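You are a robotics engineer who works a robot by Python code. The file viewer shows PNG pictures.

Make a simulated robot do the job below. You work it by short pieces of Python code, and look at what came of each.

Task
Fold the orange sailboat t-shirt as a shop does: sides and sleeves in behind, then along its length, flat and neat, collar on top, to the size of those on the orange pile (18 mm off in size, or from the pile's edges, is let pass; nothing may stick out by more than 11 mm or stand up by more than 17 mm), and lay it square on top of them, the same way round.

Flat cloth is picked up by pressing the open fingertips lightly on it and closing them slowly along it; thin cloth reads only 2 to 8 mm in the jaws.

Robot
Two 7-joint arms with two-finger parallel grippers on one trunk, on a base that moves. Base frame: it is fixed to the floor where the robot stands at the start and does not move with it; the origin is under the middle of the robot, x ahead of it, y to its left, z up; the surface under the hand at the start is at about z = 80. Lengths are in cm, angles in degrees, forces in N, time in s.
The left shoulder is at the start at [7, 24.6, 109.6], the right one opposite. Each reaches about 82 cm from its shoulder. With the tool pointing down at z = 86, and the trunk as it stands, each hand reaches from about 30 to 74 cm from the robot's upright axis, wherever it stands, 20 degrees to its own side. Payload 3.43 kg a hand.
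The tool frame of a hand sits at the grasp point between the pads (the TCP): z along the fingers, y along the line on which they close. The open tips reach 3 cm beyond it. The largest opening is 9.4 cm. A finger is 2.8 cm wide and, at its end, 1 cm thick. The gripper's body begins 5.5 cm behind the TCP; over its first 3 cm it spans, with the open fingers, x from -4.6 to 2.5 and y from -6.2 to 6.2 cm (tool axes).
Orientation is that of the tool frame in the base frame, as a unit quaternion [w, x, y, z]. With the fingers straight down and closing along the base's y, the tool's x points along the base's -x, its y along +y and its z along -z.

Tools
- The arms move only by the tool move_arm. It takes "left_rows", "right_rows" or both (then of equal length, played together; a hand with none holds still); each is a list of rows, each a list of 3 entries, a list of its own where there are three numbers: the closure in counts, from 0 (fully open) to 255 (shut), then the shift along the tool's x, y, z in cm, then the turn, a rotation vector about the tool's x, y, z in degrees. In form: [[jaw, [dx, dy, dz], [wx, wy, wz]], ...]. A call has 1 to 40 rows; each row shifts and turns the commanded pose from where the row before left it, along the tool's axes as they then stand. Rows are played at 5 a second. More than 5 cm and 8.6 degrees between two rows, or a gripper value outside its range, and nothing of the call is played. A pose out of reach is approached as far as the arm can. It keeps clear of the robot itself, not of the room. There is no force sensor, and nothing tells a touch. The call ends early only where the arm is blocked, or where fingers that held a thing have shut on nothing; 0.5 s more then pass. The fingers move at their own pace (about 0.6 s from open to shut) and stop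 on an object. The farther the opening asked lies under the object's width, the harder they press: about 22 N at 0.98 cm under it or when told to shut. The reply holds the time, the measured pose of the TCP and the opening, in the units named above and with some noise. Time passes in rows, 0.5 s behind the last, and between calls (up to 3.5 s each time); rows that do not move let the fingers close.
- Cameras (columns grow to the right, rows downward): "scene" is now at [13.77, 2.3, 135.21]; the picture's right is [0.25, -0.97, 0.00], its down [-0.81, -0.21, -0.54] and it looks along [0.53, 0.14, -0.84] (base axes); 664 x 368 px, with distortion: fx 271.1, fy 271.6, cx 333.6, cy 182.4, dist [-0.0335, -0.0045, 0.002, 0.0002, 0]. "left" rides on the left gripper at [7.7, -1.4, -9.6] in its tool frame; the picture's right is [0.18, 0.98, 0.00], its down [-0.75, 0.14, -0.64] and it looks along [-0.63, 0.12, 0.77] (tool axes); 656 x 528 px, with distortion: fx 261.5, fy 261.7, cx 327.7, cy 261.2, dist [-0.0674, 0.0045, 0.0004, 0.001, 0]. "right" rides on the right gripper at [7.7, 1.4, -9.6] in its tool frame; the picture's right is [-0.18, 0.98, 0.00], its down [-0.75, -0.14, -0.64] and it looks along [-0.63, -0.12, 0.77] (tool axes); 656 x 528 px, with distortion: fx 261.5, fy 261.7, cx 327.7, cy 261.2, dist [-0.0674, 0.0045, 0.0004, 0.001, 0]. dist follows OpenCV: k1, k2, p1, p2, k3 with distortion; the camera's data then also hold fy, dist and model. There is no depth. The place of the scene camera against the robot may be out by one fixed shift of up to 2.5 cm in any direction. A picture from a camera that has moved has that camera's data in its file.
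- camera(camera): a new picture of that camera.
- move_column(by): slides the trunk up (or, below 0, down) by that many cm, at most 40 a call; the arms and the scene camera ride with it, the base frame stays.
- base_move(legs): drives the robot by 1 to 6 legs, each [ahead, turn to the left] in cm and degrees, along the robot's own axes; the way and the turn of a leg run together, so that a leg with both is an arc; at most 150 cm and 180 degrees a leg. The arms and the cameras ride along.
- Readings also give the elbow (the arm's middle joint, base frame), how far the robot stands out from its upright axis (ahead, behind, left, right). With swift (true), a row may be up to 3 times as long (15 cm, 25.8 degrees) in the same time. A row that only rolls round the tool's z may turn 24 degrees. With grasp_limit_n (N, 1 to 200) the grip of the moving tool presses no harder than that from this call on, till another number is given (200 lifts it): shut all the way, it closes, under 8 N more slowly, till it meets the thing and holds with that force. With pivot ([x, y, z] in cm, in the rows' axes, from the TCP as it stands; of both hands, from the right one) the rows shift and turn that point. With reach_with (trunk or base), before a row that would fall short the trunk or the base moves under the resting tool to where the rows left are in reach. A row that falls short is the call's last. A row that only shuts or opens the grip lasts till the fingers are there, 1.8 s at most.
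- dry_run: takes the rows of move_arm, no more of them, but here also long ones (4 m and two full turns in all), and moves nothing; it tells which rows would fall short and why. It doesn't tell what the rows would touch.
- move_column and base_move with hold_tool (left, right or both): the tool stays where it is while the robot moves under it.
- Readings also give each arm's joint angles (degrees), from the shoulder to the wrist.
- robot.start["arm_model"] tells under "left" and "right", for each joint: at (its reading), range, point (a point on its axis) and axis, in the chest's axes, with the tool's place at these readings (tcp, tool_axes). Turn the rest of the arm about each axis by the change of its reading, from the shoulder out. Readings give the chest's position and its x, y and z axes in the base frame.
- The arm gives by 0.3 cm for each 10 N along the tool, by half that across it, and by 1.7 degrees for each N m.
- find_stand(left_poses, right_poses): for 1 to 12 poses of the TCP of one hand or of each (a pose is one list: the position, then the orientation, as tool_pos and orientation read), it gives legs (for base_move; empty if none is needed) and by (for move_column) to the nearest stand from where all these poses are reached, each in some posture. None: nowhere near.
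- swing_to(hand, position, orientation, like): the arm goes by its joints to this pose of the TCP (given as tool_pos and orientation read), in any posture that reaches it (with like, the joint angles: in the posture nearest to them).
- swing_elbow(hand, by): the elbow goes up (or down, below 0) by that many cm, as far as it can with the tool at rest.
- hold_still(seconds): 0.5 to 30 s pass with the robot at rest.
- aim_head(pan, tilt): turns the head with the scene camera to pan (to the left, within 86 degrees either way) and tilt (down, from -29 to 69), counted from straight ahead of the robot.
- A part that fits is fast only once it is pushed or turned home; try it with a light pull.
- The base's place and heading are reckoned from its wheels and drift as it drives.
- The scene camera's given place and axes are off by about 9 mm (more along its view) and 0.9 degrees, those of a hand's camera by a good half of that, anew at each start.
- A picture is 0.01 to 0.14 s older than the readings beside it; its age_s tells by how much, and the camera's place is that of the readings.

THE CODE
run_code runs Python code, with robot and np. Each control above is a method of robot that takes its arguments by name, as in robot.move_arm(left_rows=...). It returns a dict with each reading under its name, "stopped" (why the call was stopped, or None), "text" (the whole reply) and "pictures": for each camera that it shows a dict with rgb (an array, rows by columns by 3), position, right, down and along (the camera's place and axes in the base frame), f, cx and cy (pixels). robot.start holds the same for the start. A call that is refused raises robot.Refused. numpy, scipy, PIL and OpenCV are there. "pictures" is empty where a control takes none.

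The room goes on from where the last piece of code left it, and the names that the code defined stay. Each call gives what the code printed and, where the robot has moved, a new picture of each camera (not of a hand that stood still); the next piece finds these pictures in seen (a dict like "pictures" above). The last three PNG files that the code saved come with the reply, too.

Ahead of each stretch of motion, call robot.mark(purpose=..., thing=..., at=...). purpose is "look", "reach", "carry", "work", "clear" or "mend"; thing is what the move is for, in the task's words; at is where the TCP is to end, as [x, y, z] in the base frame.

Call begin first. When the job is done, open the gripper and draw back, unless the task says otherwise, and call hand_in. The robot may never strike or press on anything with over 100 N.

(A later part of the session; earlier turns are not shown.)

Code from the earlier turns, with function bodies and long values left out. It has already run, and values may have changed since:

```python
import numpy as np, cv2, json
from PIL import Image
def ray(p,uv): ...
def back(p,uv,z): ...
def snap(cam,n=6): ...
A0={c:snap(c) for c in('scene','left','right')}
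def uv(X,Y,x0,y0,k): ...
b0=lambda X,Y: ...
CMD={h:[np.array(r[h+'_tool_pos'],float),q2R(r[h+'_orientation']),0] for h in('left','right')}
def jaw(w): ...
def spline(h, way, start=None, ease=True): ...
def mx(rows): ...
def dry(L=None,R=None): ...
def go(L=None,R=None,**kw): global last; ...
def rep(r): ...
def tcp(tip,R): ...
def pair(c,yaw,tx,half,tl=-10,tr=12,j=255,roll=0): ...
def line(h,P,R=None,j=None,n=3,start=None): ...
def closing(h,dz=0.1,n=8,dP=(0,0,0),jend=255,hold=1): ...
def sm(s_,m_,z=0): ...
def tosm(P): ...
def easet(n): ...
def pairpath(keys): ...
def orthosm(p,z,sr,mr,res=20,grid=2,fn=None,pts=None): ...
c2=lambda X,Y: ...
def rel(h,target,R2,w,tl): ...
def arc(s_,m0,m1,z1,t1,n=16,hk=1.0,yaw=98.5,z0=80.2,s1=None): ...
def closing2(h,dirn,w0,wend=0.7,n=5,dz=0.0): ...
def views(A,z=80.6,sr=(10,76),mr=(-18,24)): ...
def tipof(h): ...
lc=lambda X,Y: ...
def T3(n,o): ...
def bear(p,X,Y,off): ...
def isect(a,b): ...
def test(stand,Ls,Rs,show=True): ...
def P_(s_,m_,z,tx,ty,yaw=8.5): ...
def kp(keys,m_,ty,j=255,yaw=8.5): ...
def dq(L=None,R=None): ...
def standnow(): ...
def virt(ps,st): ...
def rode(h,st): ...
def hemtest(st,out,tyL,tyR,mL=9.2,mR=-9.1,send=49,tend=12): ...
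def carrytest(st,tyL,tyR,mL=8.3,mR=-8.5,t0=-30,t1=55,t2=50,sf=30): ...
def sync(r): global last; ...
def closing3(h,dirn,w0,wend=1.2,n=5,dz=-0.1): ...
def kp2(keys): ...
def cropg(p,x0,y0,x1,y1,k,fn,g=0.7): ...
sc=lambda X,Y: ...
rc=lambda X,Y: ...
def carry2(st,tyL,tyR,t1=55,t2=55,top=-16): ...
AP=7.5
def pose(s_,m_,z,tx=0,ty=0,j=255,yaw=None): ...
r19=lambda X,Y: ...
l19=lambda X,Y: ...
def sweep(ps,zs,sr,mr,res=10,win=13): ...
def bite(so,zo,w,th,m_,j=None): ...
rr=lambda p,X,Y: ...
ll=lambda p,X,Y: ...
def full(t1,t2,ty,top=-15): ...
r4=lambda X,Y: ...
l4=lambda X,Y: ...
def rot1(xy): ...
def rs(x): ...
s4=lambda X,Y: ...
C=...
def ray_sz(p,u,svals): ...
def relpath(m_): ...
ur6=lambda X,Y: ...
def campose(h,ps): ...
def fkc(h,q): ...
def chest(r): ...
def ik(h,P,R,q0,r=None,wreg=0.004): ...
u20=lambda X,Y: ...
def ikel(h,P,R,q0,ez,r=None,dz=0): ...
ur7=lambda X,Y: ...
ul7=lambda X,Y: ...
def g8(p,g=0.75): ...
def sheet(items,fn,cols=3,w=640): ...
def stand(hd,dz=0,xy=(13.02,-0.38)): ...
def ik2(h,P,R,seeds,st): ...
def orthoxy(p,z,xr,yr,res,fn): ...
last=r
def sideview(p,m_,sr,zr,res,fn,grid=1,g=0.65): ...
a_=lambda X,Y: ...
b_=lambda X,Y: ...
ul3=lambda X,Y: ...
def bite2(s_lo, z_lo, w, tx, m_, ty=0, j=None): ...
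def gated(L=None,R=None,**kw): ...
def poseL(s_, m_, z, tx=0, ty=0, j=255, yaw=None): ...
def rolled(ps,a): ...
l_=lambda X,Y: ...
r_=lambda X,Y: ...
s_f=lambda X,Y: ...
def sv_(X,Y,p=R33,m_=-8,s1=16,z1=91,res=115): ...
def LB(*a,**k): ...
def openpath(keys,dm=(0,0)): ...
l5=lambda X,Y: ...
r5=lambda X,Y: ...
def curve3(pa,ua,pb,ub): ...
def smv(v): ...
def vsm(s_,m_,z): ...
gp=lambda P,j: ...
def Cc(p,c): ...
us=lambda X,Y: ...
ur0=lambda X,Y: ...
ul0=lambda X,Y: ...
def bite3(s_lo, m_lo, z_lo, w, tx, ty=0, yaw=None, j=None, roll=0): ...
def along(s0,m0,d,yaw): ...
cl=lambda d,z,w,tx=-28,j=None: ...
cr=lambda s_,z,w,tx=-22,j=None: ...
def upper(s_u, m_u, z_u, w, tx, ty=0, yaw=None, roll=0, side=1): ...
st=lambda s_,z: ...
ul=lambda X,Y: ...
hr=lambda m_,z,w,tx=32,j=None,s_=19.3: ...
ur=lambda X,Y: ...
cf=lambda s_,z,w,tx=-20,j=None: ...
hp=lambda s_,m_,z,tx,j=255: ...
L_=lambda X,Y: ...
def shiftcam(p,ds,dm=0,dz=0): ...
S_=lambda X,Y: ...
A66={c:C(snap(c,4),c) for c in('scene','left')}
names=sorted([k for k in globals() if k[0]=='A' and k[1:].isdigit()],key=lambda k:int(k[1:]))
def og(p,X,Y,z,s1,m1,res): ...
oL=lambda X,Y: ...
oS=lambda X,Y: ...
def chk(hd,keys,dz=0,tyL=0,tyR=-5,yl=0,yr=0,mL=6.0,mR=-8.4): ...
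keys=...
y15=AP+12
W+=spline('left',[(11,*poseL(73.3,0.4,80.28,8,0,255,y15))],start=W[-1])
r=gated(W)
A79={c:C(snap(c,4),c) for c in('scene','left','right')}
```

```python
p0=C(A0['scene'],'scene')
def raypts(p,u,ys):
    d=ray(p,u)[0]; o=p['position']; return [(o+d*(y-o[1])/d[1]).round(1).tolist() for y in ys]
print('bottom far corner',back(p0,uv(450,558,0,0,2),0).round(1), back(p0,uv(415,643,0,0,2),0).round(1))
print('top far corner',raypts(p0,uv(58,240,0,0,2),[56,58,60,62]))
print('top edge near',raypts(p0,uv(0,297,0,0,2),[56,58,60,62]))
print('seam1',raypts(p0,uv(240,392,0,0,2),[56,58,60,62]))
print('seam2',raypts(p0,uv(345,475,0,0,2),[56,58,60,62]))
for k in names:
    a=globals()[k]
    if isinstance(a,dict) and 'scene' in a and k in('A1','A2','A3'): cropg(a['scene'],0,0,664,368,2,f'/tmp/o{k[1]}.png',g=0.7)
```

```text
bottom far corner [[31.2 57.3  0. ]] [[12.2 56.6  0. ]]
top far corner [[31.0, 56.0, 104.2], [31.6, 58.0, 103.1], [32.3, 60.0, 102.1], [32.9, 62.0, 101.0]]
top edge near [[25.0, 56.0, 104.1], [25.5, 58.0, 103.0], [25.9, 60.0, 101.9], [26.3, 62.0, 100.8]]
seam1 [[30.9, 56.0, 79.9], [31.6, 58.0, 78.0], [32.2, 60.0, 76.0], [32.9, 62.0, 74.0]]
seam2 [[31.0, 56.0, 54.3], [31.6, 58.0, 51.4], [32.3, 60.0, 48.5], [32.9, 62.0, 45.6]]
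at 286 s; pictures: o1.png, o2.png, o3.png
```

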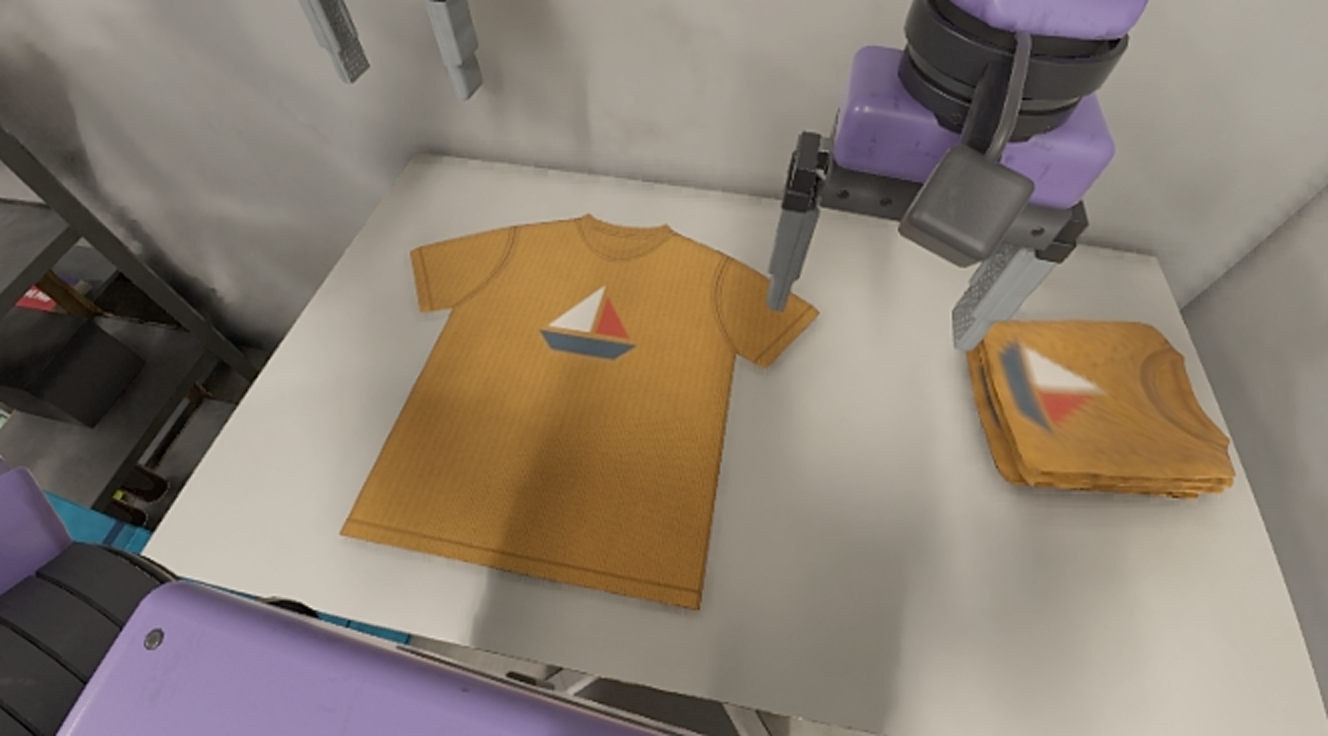

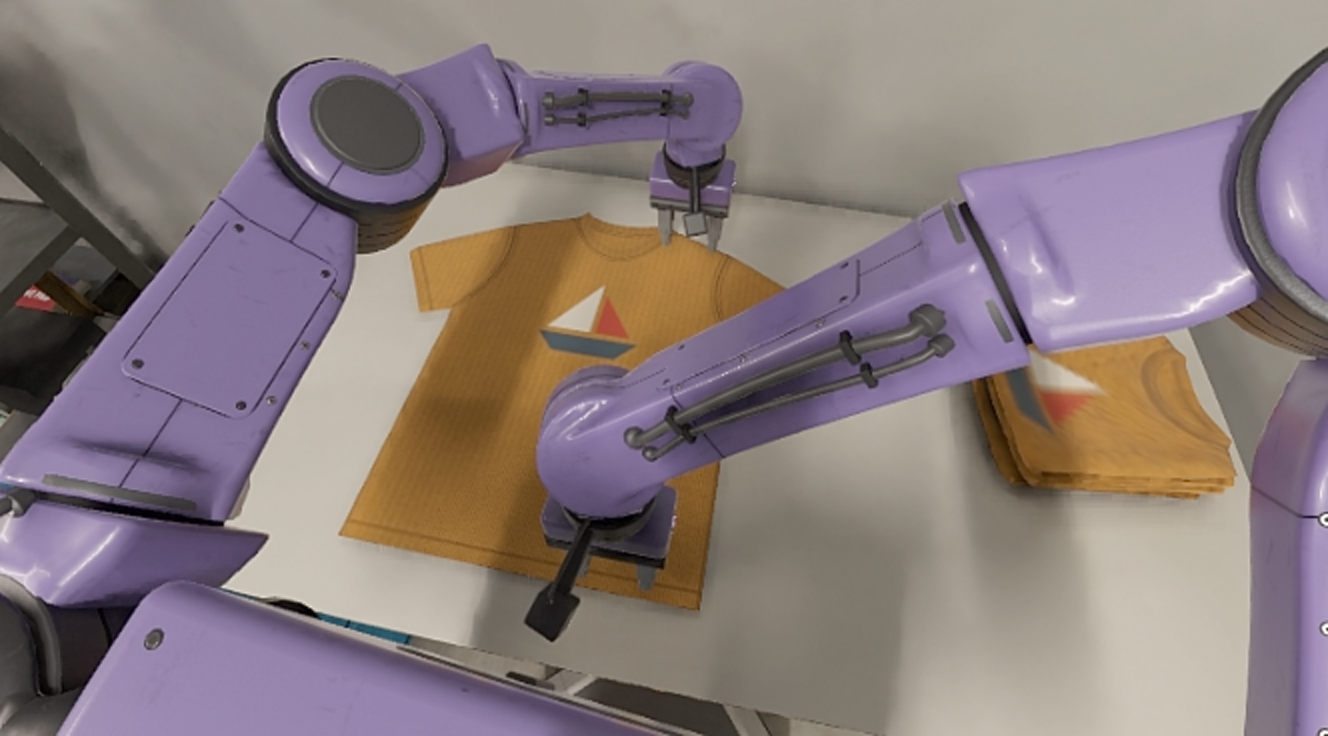

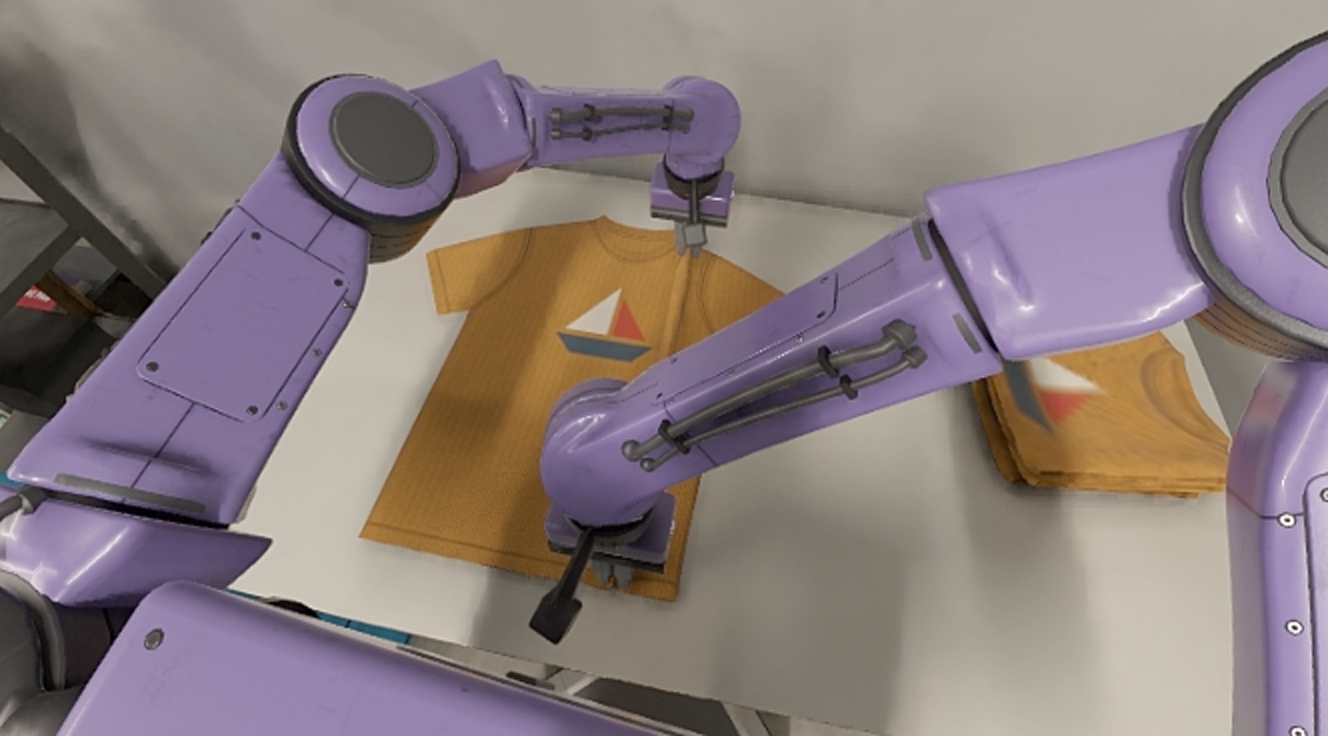

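```python
W=spline('left',[(3,*poseL(67.5,0.3,83.0,-4,0,255,y15)),(7,*poseL(63.2,0.2,82.6,-22,0,255,y15)),(9,*poseL(63.0,0.1,80.4,-25,0,255,y15))])
q=np.array(last['left_joint angles'])
for w in W[::2]+[poseL(s_,0.2,80.4,-25,0,255,y15) for s_ in(66,69,72)]:
    q,e,Pj=ik('left',w[0],w[1],q); print(q.round(0),round(e,2),Pj[3].round(1))
robot.mark(purpose='mend',thing='left elbow off the cartons; orange sailboat t-shirt',at=W[-1][0].tolist())
r=gated(W)
print([l for l in r['text'].split('\n') if 'stands out' in l or 'heading' in l])
```

```text
[ 97.  80.  71. 128. -70. -87. -83.] 0.0 [ 31.4  51.1 109.6]
[102.  69.  69. 126. -63. -99. -70.] 0.0 [ 36.2  48.8 111.2]
[ 104.   52.   65.  120.  -55. -107.  -57.] 0.0 [ 42.4  43.7 113.3]
[ 105.   41.   62.  113.  -49. -112.  -51.] 0.0 [ 45.9  39.1 114.3]
[ 103.   38.   61.  111.  -50. -112.  -51.] 0.0 [ 46.6  38.  113.5]
[ 103.   44.   60.  114.  -53. -112.  -53.] 0.0 [ 45.1  40.5 113.4]
[ 104.   50.   59.  117.  -55. -113.  -55.] 0.0 [ 43.2  42.9 113.1]
[ 105.   56.   58.  119.  -57. -114.  -58.] 0.0 [ 41.1  45.1 112.7]
every row is in reach {'left': (np.float64(1.99), np.float64(5.51))}
t 288.7 stopped None chest [12.97, -0.4, 109.71]
left [55.34 16.95 83.28] off [-0.1   0.05  0.16] [ 0.1 -0.2  0. ] w 0.0 q [101.3, 38.8, 62.3, 111.4, -50.5, -113.3, -49.6] elbow [46.5, 38.3, 113.1]
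right [ 53.45 -25.11  91.95] off [-0.1   0.11  0.11] [-0.1 -0.1  0. ] w 3.58 q [97.0, 66.0, 84.3, 130.9, -65.4, -105.8, 87.0] elbow [31.2, -51.5, 111.2]
['robot x, y, heading: [12.97, -0.22, -3.7]', 'stands out: [52.0, 27.0, 48.0, 56.0]']
at 289 s; pictures: scene, left
```

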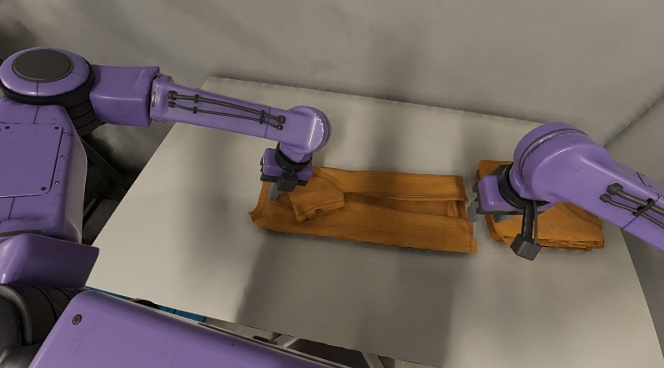

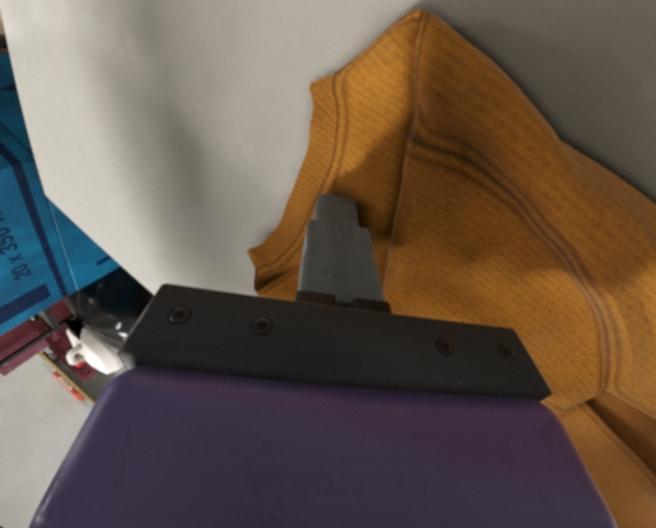

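```python
W=spline('left',[(10,*poseL(73.2,0.2,80.42,-25,0,255,y15))])
robot.mark(purpose='work',thing='orange sailboat t-shirt (slide it clear of the pile)',at=W[-1][0].tolist())
r=gated(W)
print([l for l in r['text'].split('\n') if 'stands out' in l or 'heading' in l])
A80={c:C(snap(c,4),c) for c in('scene','left','right')}
orthosm(shiftcam(A80['scene'],-0.95),80.7,(10,82),(-16,14),res=24,fn='/tmp/o2.png')
```

```text
every row is in reach {'left': (np.float64(1.22), np.float64(0.0))}
t 291.0 stopped None chest [12.98, -0.41, 109.66]
left [54.19 26.95 83.27] off [-0.02 -0.07  0.13] [-0.  -0.1  0.1] w 0.0 q [104.1, 58.6, 58.5, 119.6, -57.9, -115.5, -58.5] elbow [40.1, 46.0, 112.4]
right [ 53.45 -25.13  91.93] off [-0.1   0.09  0.09] [-0.1 -0.1  0. ] w 3.58 q [97.1, 66.0, 84.3, 130.9, -65.3, -105.9, 87.0] elbow [31.2, -51.5, 111.2]
['robot x, y, heading: [12.97, -0.22, -3.7]', 'stands out: [50.0, 27.0, 56.0, 56.0]']
at 291 s; pictures: scene, left, o2.png
```

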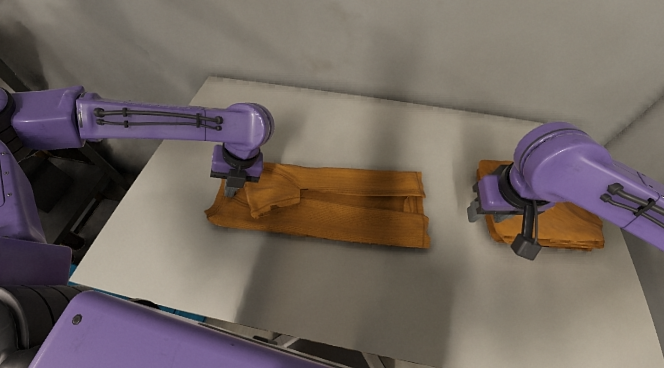

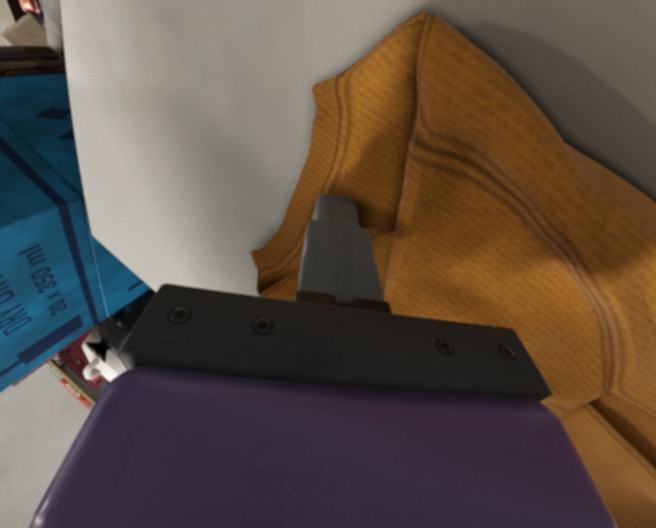

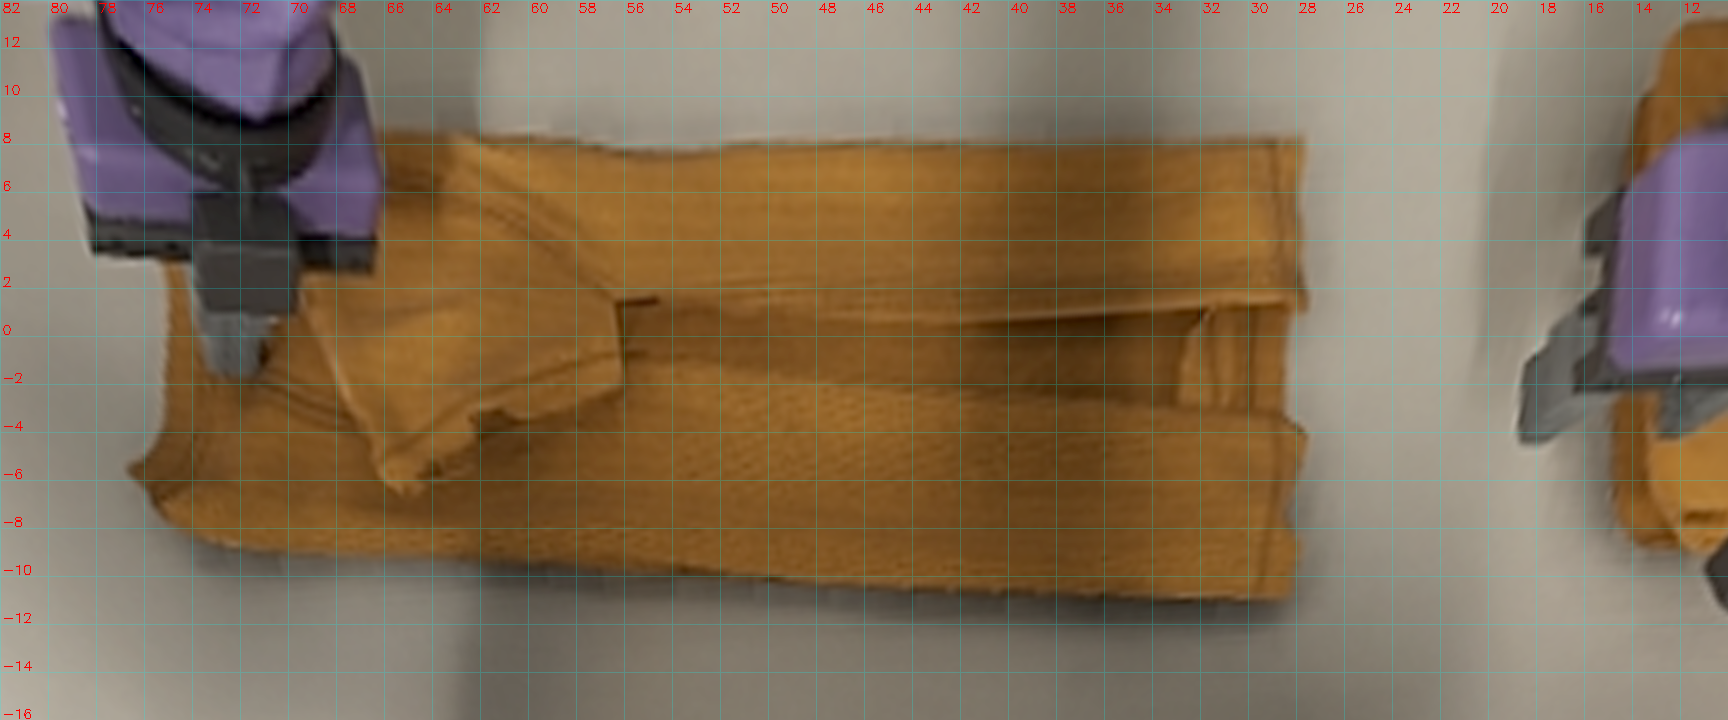

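```python
WL=spline('left',[(2,*poseL(72.6,0.4,83.2,-24,0,255,y15)),(6,*poseL(60,3,88,-16,0,jaw(2),AP+9)),(12,*poseL(38,5.8,88,-8,0,jaw(3.6),AP+3)),(16,*poseL(29.0,6.2,84.8,-6,0,jaw(3.6),AP+1))])
WR=spline('right',[(8,*pose(29.4,-8.9,84.8,-6,-2,jaw(3.6),AP+1))]); WR=[tuple(CMD['right'])]*(len(WL)-len(WR))+WR
robot.mark(purpose='reach',thing='hem corners of the orange sailboat t-shirt',at=WL[-1][0].tolist())
r=gated(WL,WR)
A81={c:C(snap(c,5),c) for c in('scene','left','right')}
orthosm(A81['left'],80.5,(20,42),(-6,14),res=45,grid=1,fn='/tmp/o1.png')
orthosm(A81['right'],80.5,(20,42),(-16,4),res=45,grid=1,fn='/tmp/o2.png')
orthosm(shiftcam(A81['scene'],-0.95),80.7,(10,82),(-16,14),res=24,fn='/tmp/o3.png')
```

```text
every row is in reach {'left': (np.float64(4.53), np.float64(2.38)), 'right': (np.float64(1.56), np.float64(2.24))}
t 294.8 stopped None chest [13.01, -0.39, 109.59]
left [ 65.46 -15.07  87.83] off [-0.09  0.06  0.05] [-0.   0.   0.2] w 3.5 q [92.4, -16.4, 78.3, 43.3, -46.8, -108.0, -74.2] elbow [47.8, 11.1, 110.1]
right [ 50.34 -16.62  87.91] off [-0.08  0.1   0.13] [-0.3 -0.2  0.1] w 3.58 q [92.2, 55.8, 82.5, 129.4, -63.4, -94.3, 89.7] elbow [35.7, -48.8, 109.9]
at 295 s; pictures: scene, right, left, o1.png, o2.png, o3.png
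```

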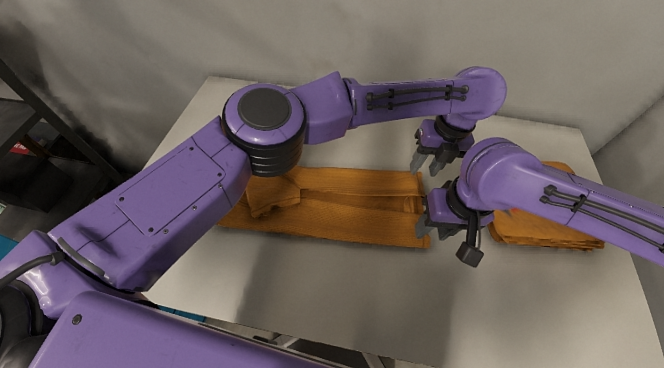

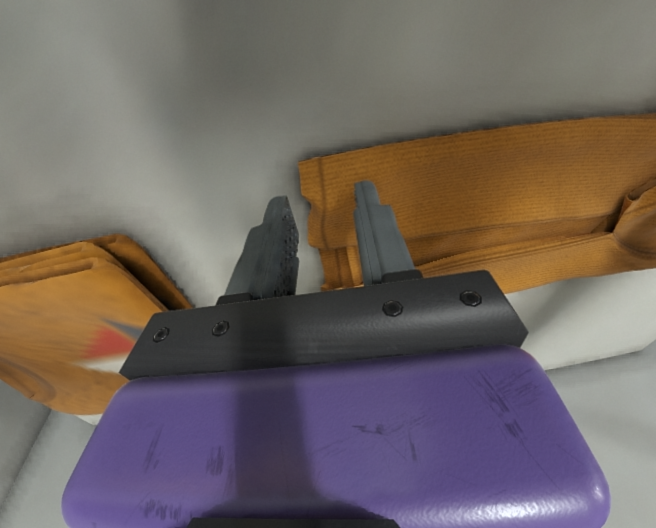

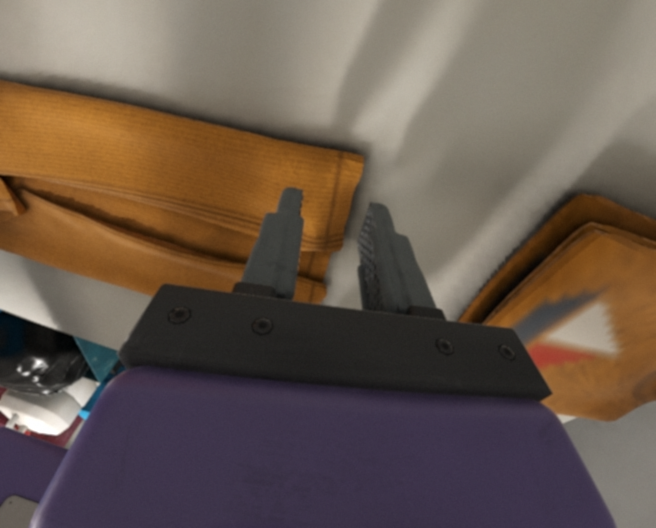

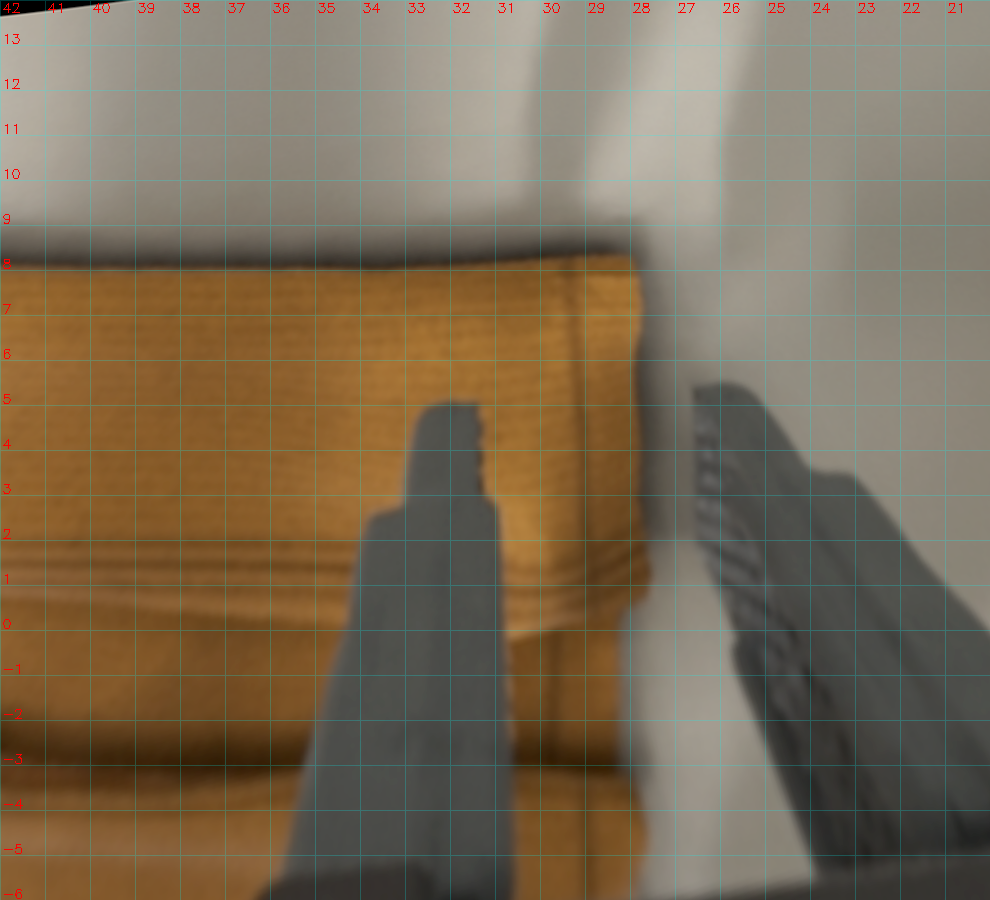

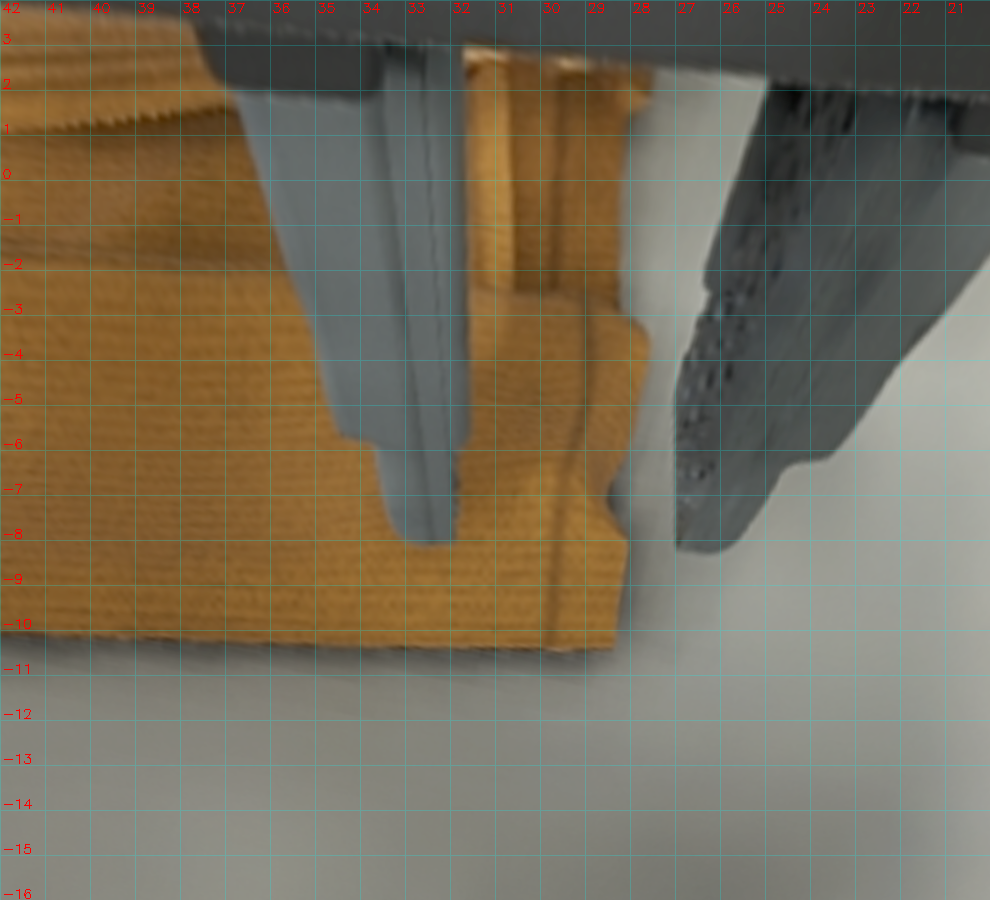

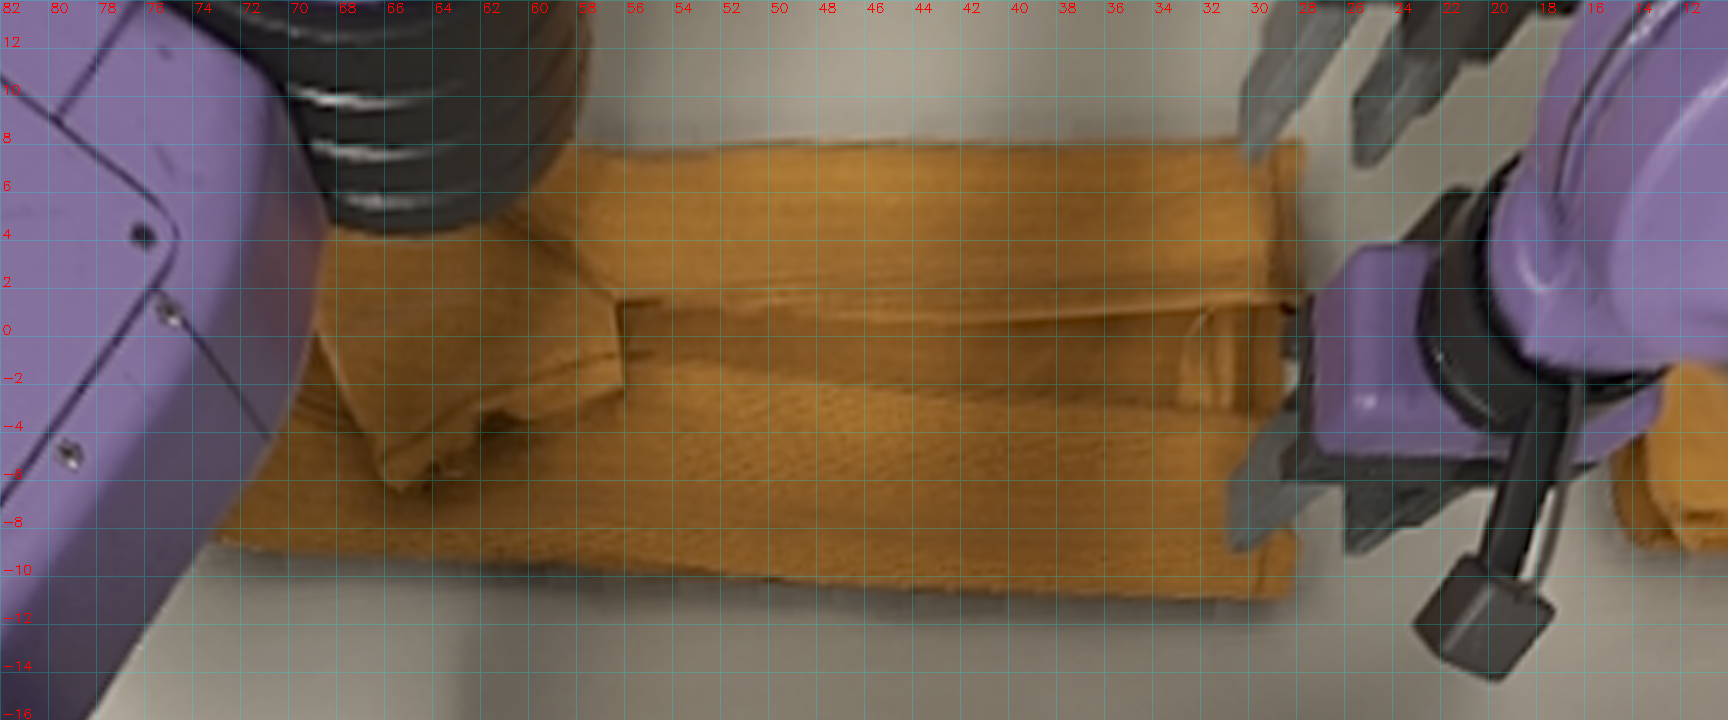

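```python
ya=AP+1
def hemgrip(sh,m_,roll,yaw):
    pre=bite3(sh-0.75,m_,81.8,3.1,-6.5,0,yaw,None,roll)
    a=bite3(sh-0.75,m_,80.12,3.1,-6.5,0,yaw,None,roll)
    cl=[bite3(sh-0.75+1.25*t,m_,80.12,max(3.1*(1-t),0.3),-6.5,0,yaw,(jaw(3.1*(1-t)) if t<0.99 else 255),roll) for t in np.linspace(0,1,7)[1:]]
    return pre,a,cl
pl,al,cl=hemgrip(27.75,6.4,180,ya); pr_,ar,cr=hemgrip(28.15,-8.6,0,ya)
WL=spline('left',[(3,*pl),(6,*al)])+cl+[cl[-1]]*2
WR=spline('right',[(3,*pr_),(6,*ar)])+cr+[cr[-1]]*2
robot.mark(purpose='reach',thing='hem corners of the orange sailboat t-shirt',at=WL[-1][0].tolist())
r=gated(WL,WR)
A82={c:C(snap(c,3),c) for c in('left','right')}
cropg(A82['left'],180,60,480,300,3,'/tmp/o1.png'); cropg(A82['right'],180,60,480,300,3,'/tmp/o2.png')
```

```text
every row is in reach {'left': (np.float64(1.22), np.float64(0.21)), 'right': (np.float64(1.23), np.float64(0.86))}
t 304.3 stopped stopped in row 11 (left hand): the held thing left the tool; the commanded pose is now the measured one chest [12.97, -0.38, 109.59]
left [ 65.71 -15.77  83.35] off [-0.12 -0.04  0.23] [ 0.1 -0.   0.1] w 0.59 q [87.1, -21.6, 74.9, 34.1, -49.6, -103.9, -79.7] elbow [46.4, 8.8, 107.5]
right [ 50.75 -17.24  83.48] off [-0.15  0.05  0.36] [ 0.1 -0.1  0.1] w 0.7 q [85.2, 55.6, 81.8, 125.8, -69.2, -90.8, 85.1] elbow [35.7, -48.8, 107.6]
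at 305 s; pictures: scene, right, left, o1.png, o2.png
```

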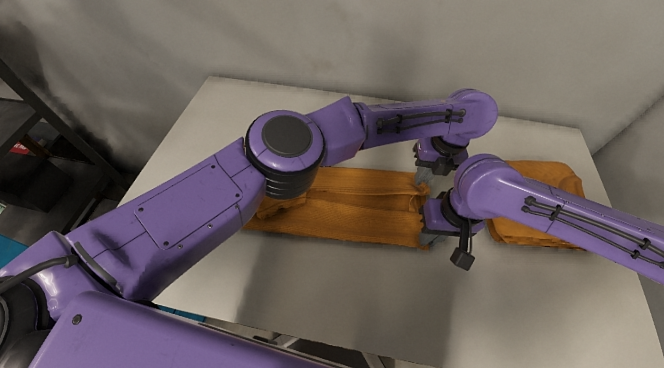

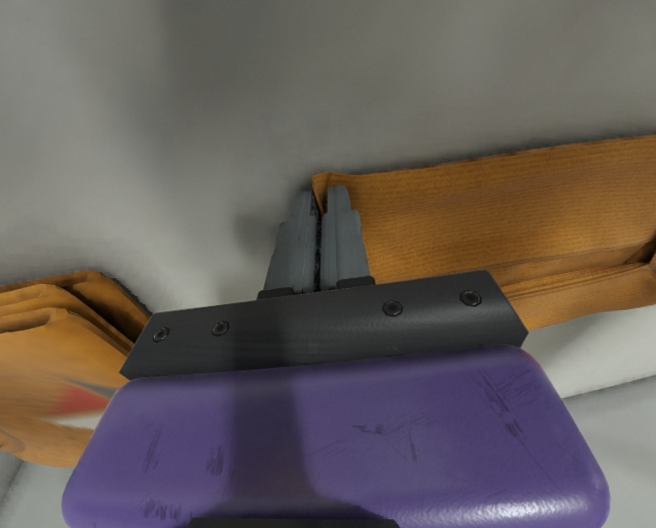

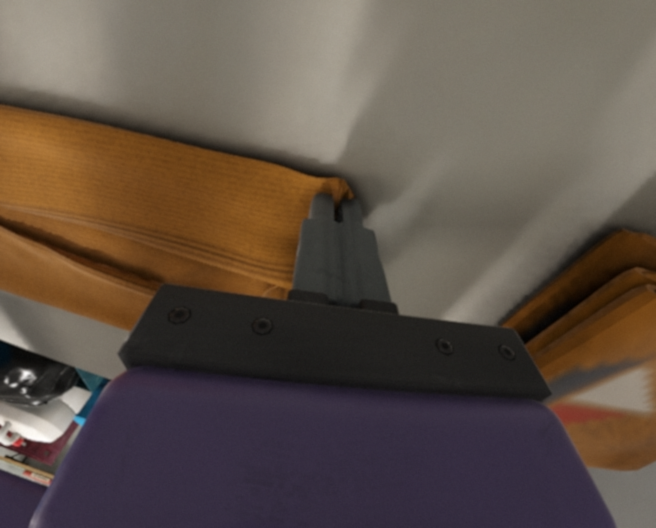

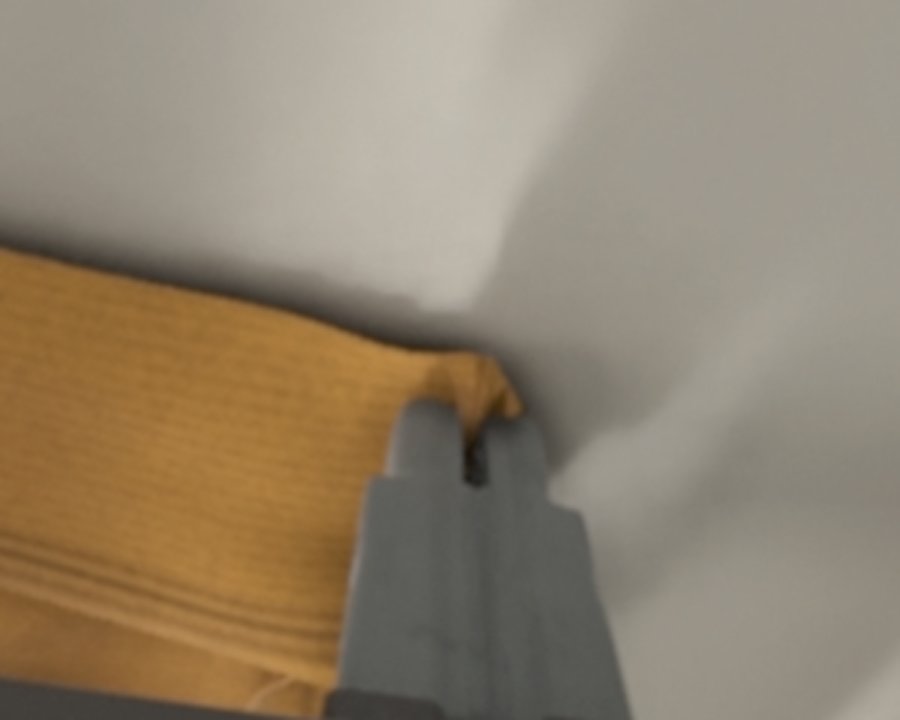

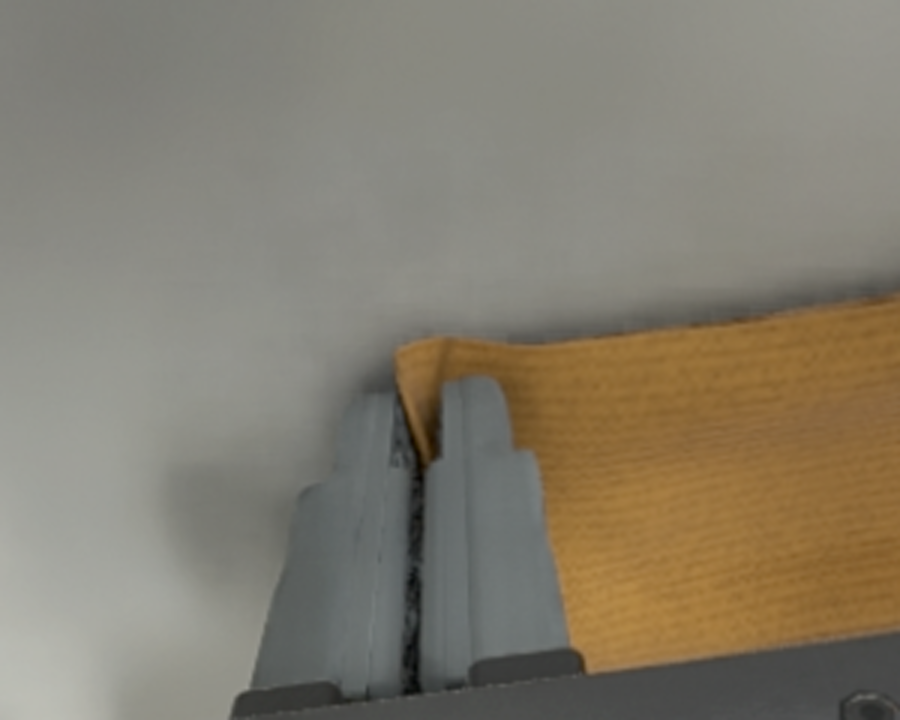

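```python
sync(r)
def tip(h): 
    P,R,j=CMD[h]; T=P+3*R[:,2]; return (*tosm(T).round(2),round(T[2],2))
print(tip('left'),tip('right'))
sl,ml,_=tip('left'); sr,mr,_=tip('right')
WL=[(CMD['left'][0],CMD['left'][1],255)]*3; WR=[(CMD['right'][0],CMD['right'][1],255)]*3
WL+=spline('left',[(5,*poseL(sl-0.3,ml,85.5,-5,0,255,ya))],start=WL[-1]); WR+=spline('right',[(5,*pose(sr-0.3,mr,85.5,-5,0,255,ya))],start=WR[-1])
robot.mark(purpose='work',thing='hem of the orange sailboat t-shirt (fold along its length)',at=WL[-1][0].tolist())
r=gated(WL,WR)
A83={c:C(snap(c,3),c) for c in('scene','left','right')}
cropg(A83['scene'],330,130,500,270,8,'/tmp/o3.png')
cropg(A83['left'],150,60,480,300,3,'/tmp/o1.png'); cropg(A83['right'],180,60,510,300,3,'/tmp/o2.png')
```

```text
(np.float64(28.37), np.float64(6.28), np.float64(80.37)) (np.float64(28.87), np.float64(-8.74), np.float64(80.5))
every row is in reach {'left': (np.float64(1.54), np.float64(0.46)), 'right': (np.float64(1.5), np.float64(0.46))}
t 311.6 stopped None chest [13.02, -0.4, 109.59]
left [ 65.82 -15.99  88.4 ] off [ 0.08 -0.   -0.09] [ 0.3 -0.   0.2] w 0.28 q [93.3, -19.3, 76.6, 38.6, -44.4, -107.3, -76.6] elbow [47.1, 9.8, 110.4]
right [ 50.85 -17.49  88.43] off [ 0.07 -0.04 -0.06] [ 0.3 -0.2  0.1] w 0.22 q [93.3, 56.0, 82.5, 127.4, -59.7, -96.4, 87.9] elbow [35.6, -48.9, 110.3]
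at 312 s; pictures: scene, right, left, o3.png, o1.png, o2.png
```

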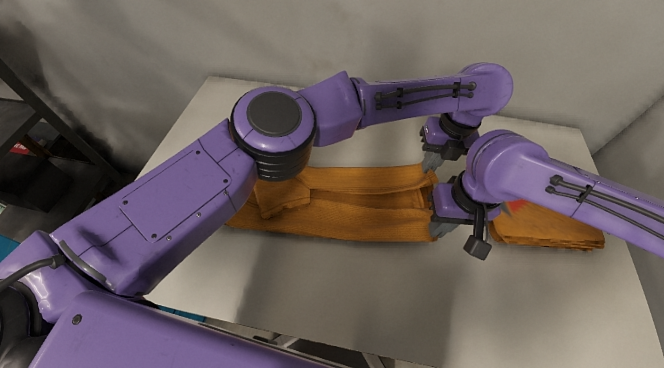

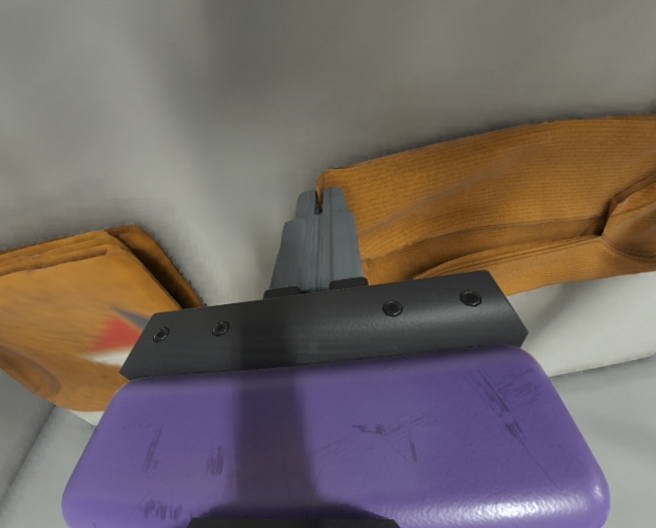

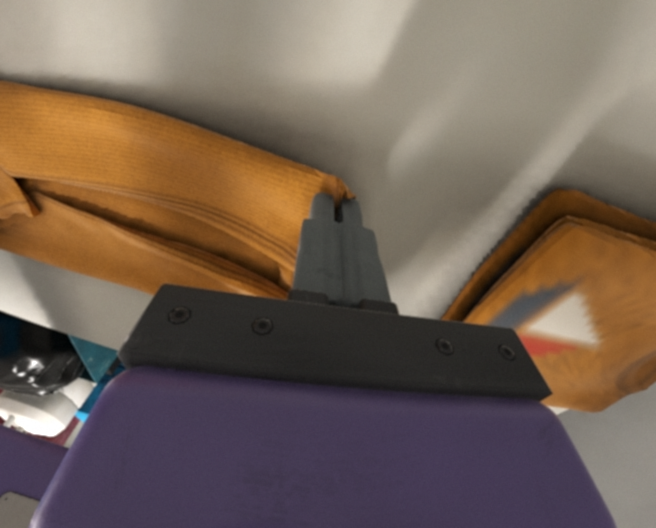

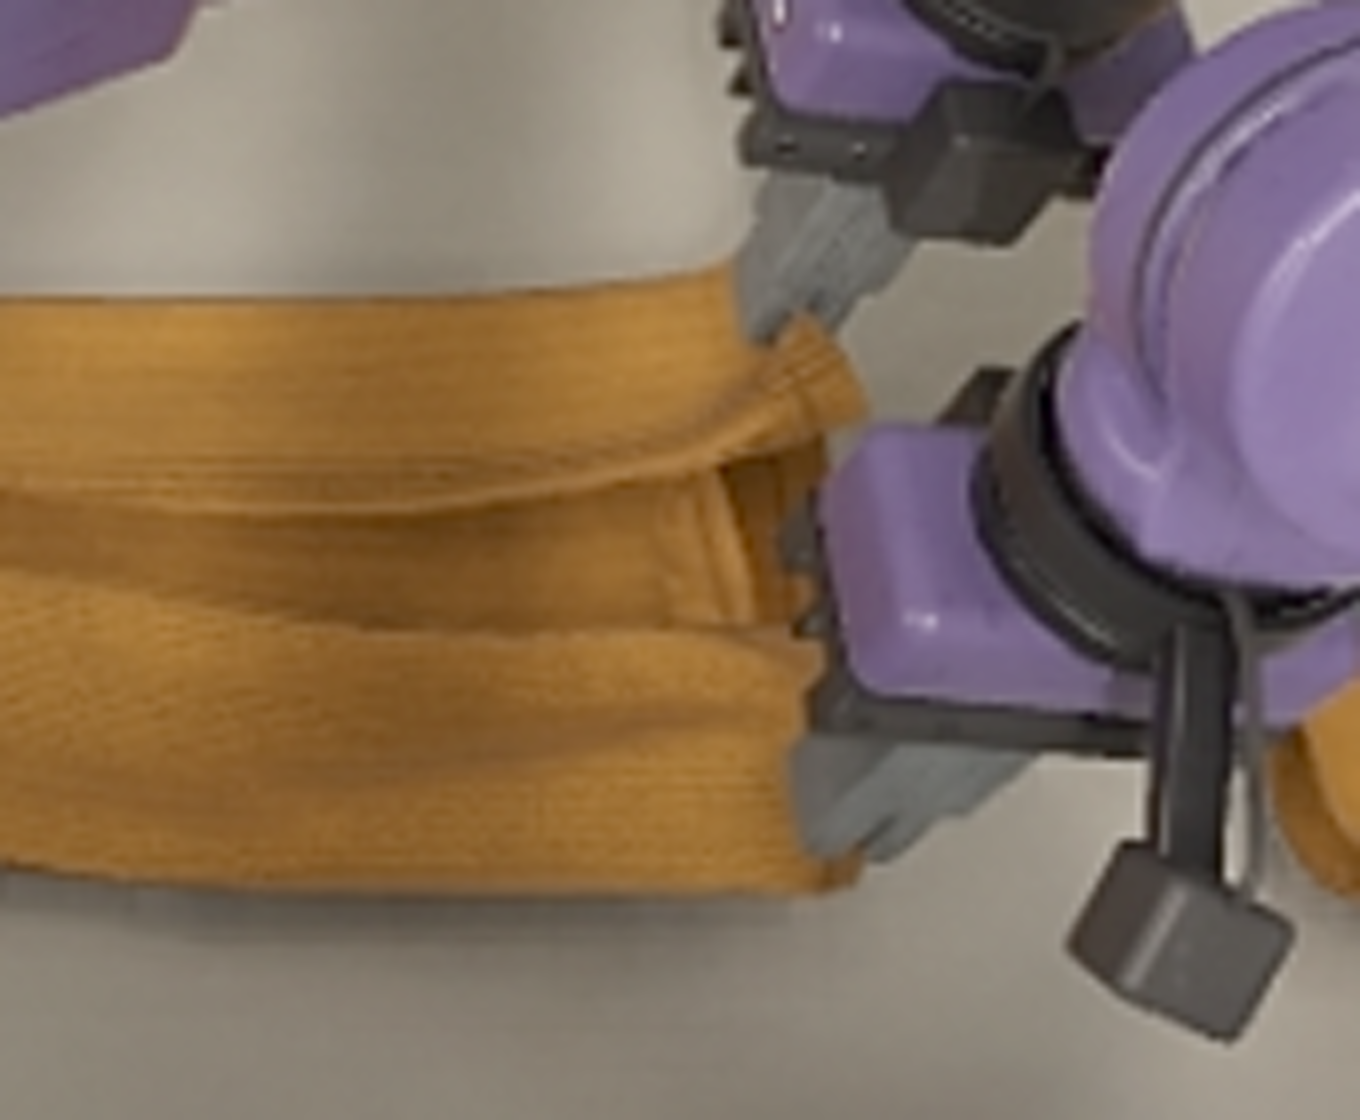

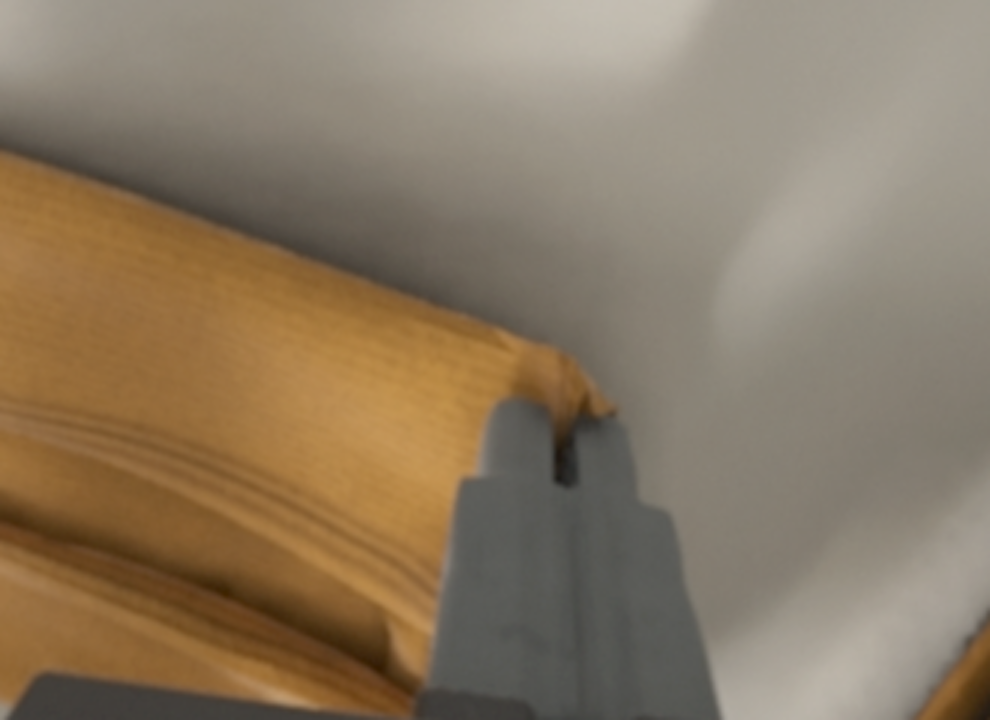

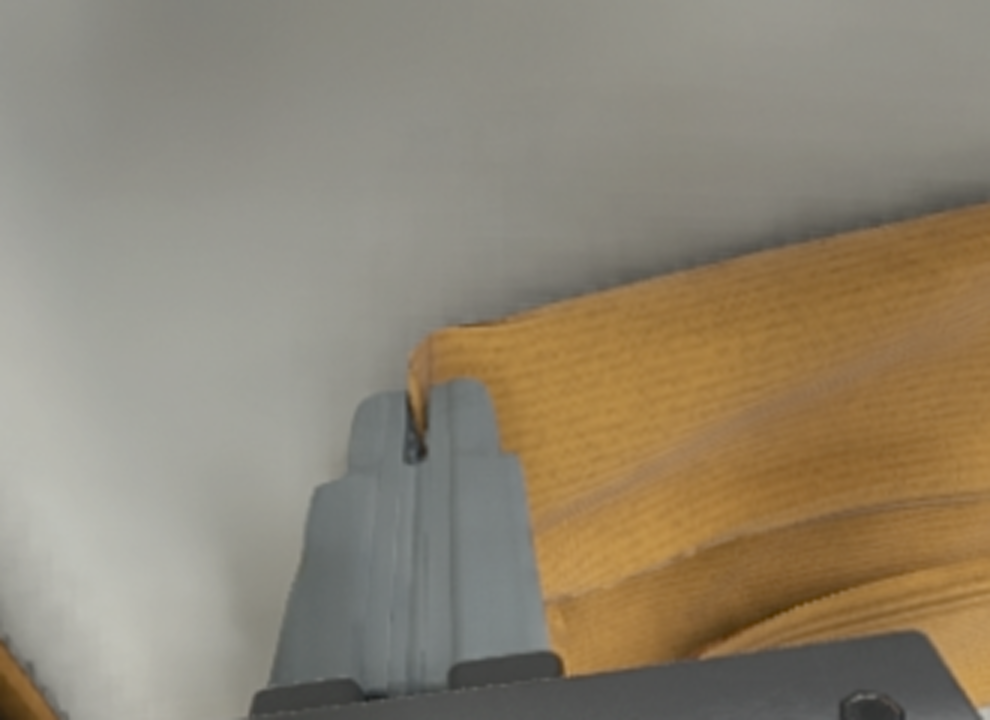

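```python
Sc=shiftcam(A83['scene'],-0.95)
o1=orthosm(Sc,80.5,(20,50),(-14,14),res=28); o2=orthosm(Sc,84.5,(20,50),(-14,14),res=28)
Image.fromarray(np.hstack([o1,o2])).save('/tmp/o1.png')
cropg(A83['left'],0,60,340,310,5,'/tmp/o2.png'); cropg(A83['right'],316,100,656,310,5,'/tmp/o3.png')
for c in('left','right'): print(tosm(A83[c]['position']).round(1),A83[c]['position'][2].round(1))
```

```text
[28.6 13.3] 98.1
[ 28.7 -16. ] 98.5
at 312 s; pictures: o1.png, o2.png, o3.png
```

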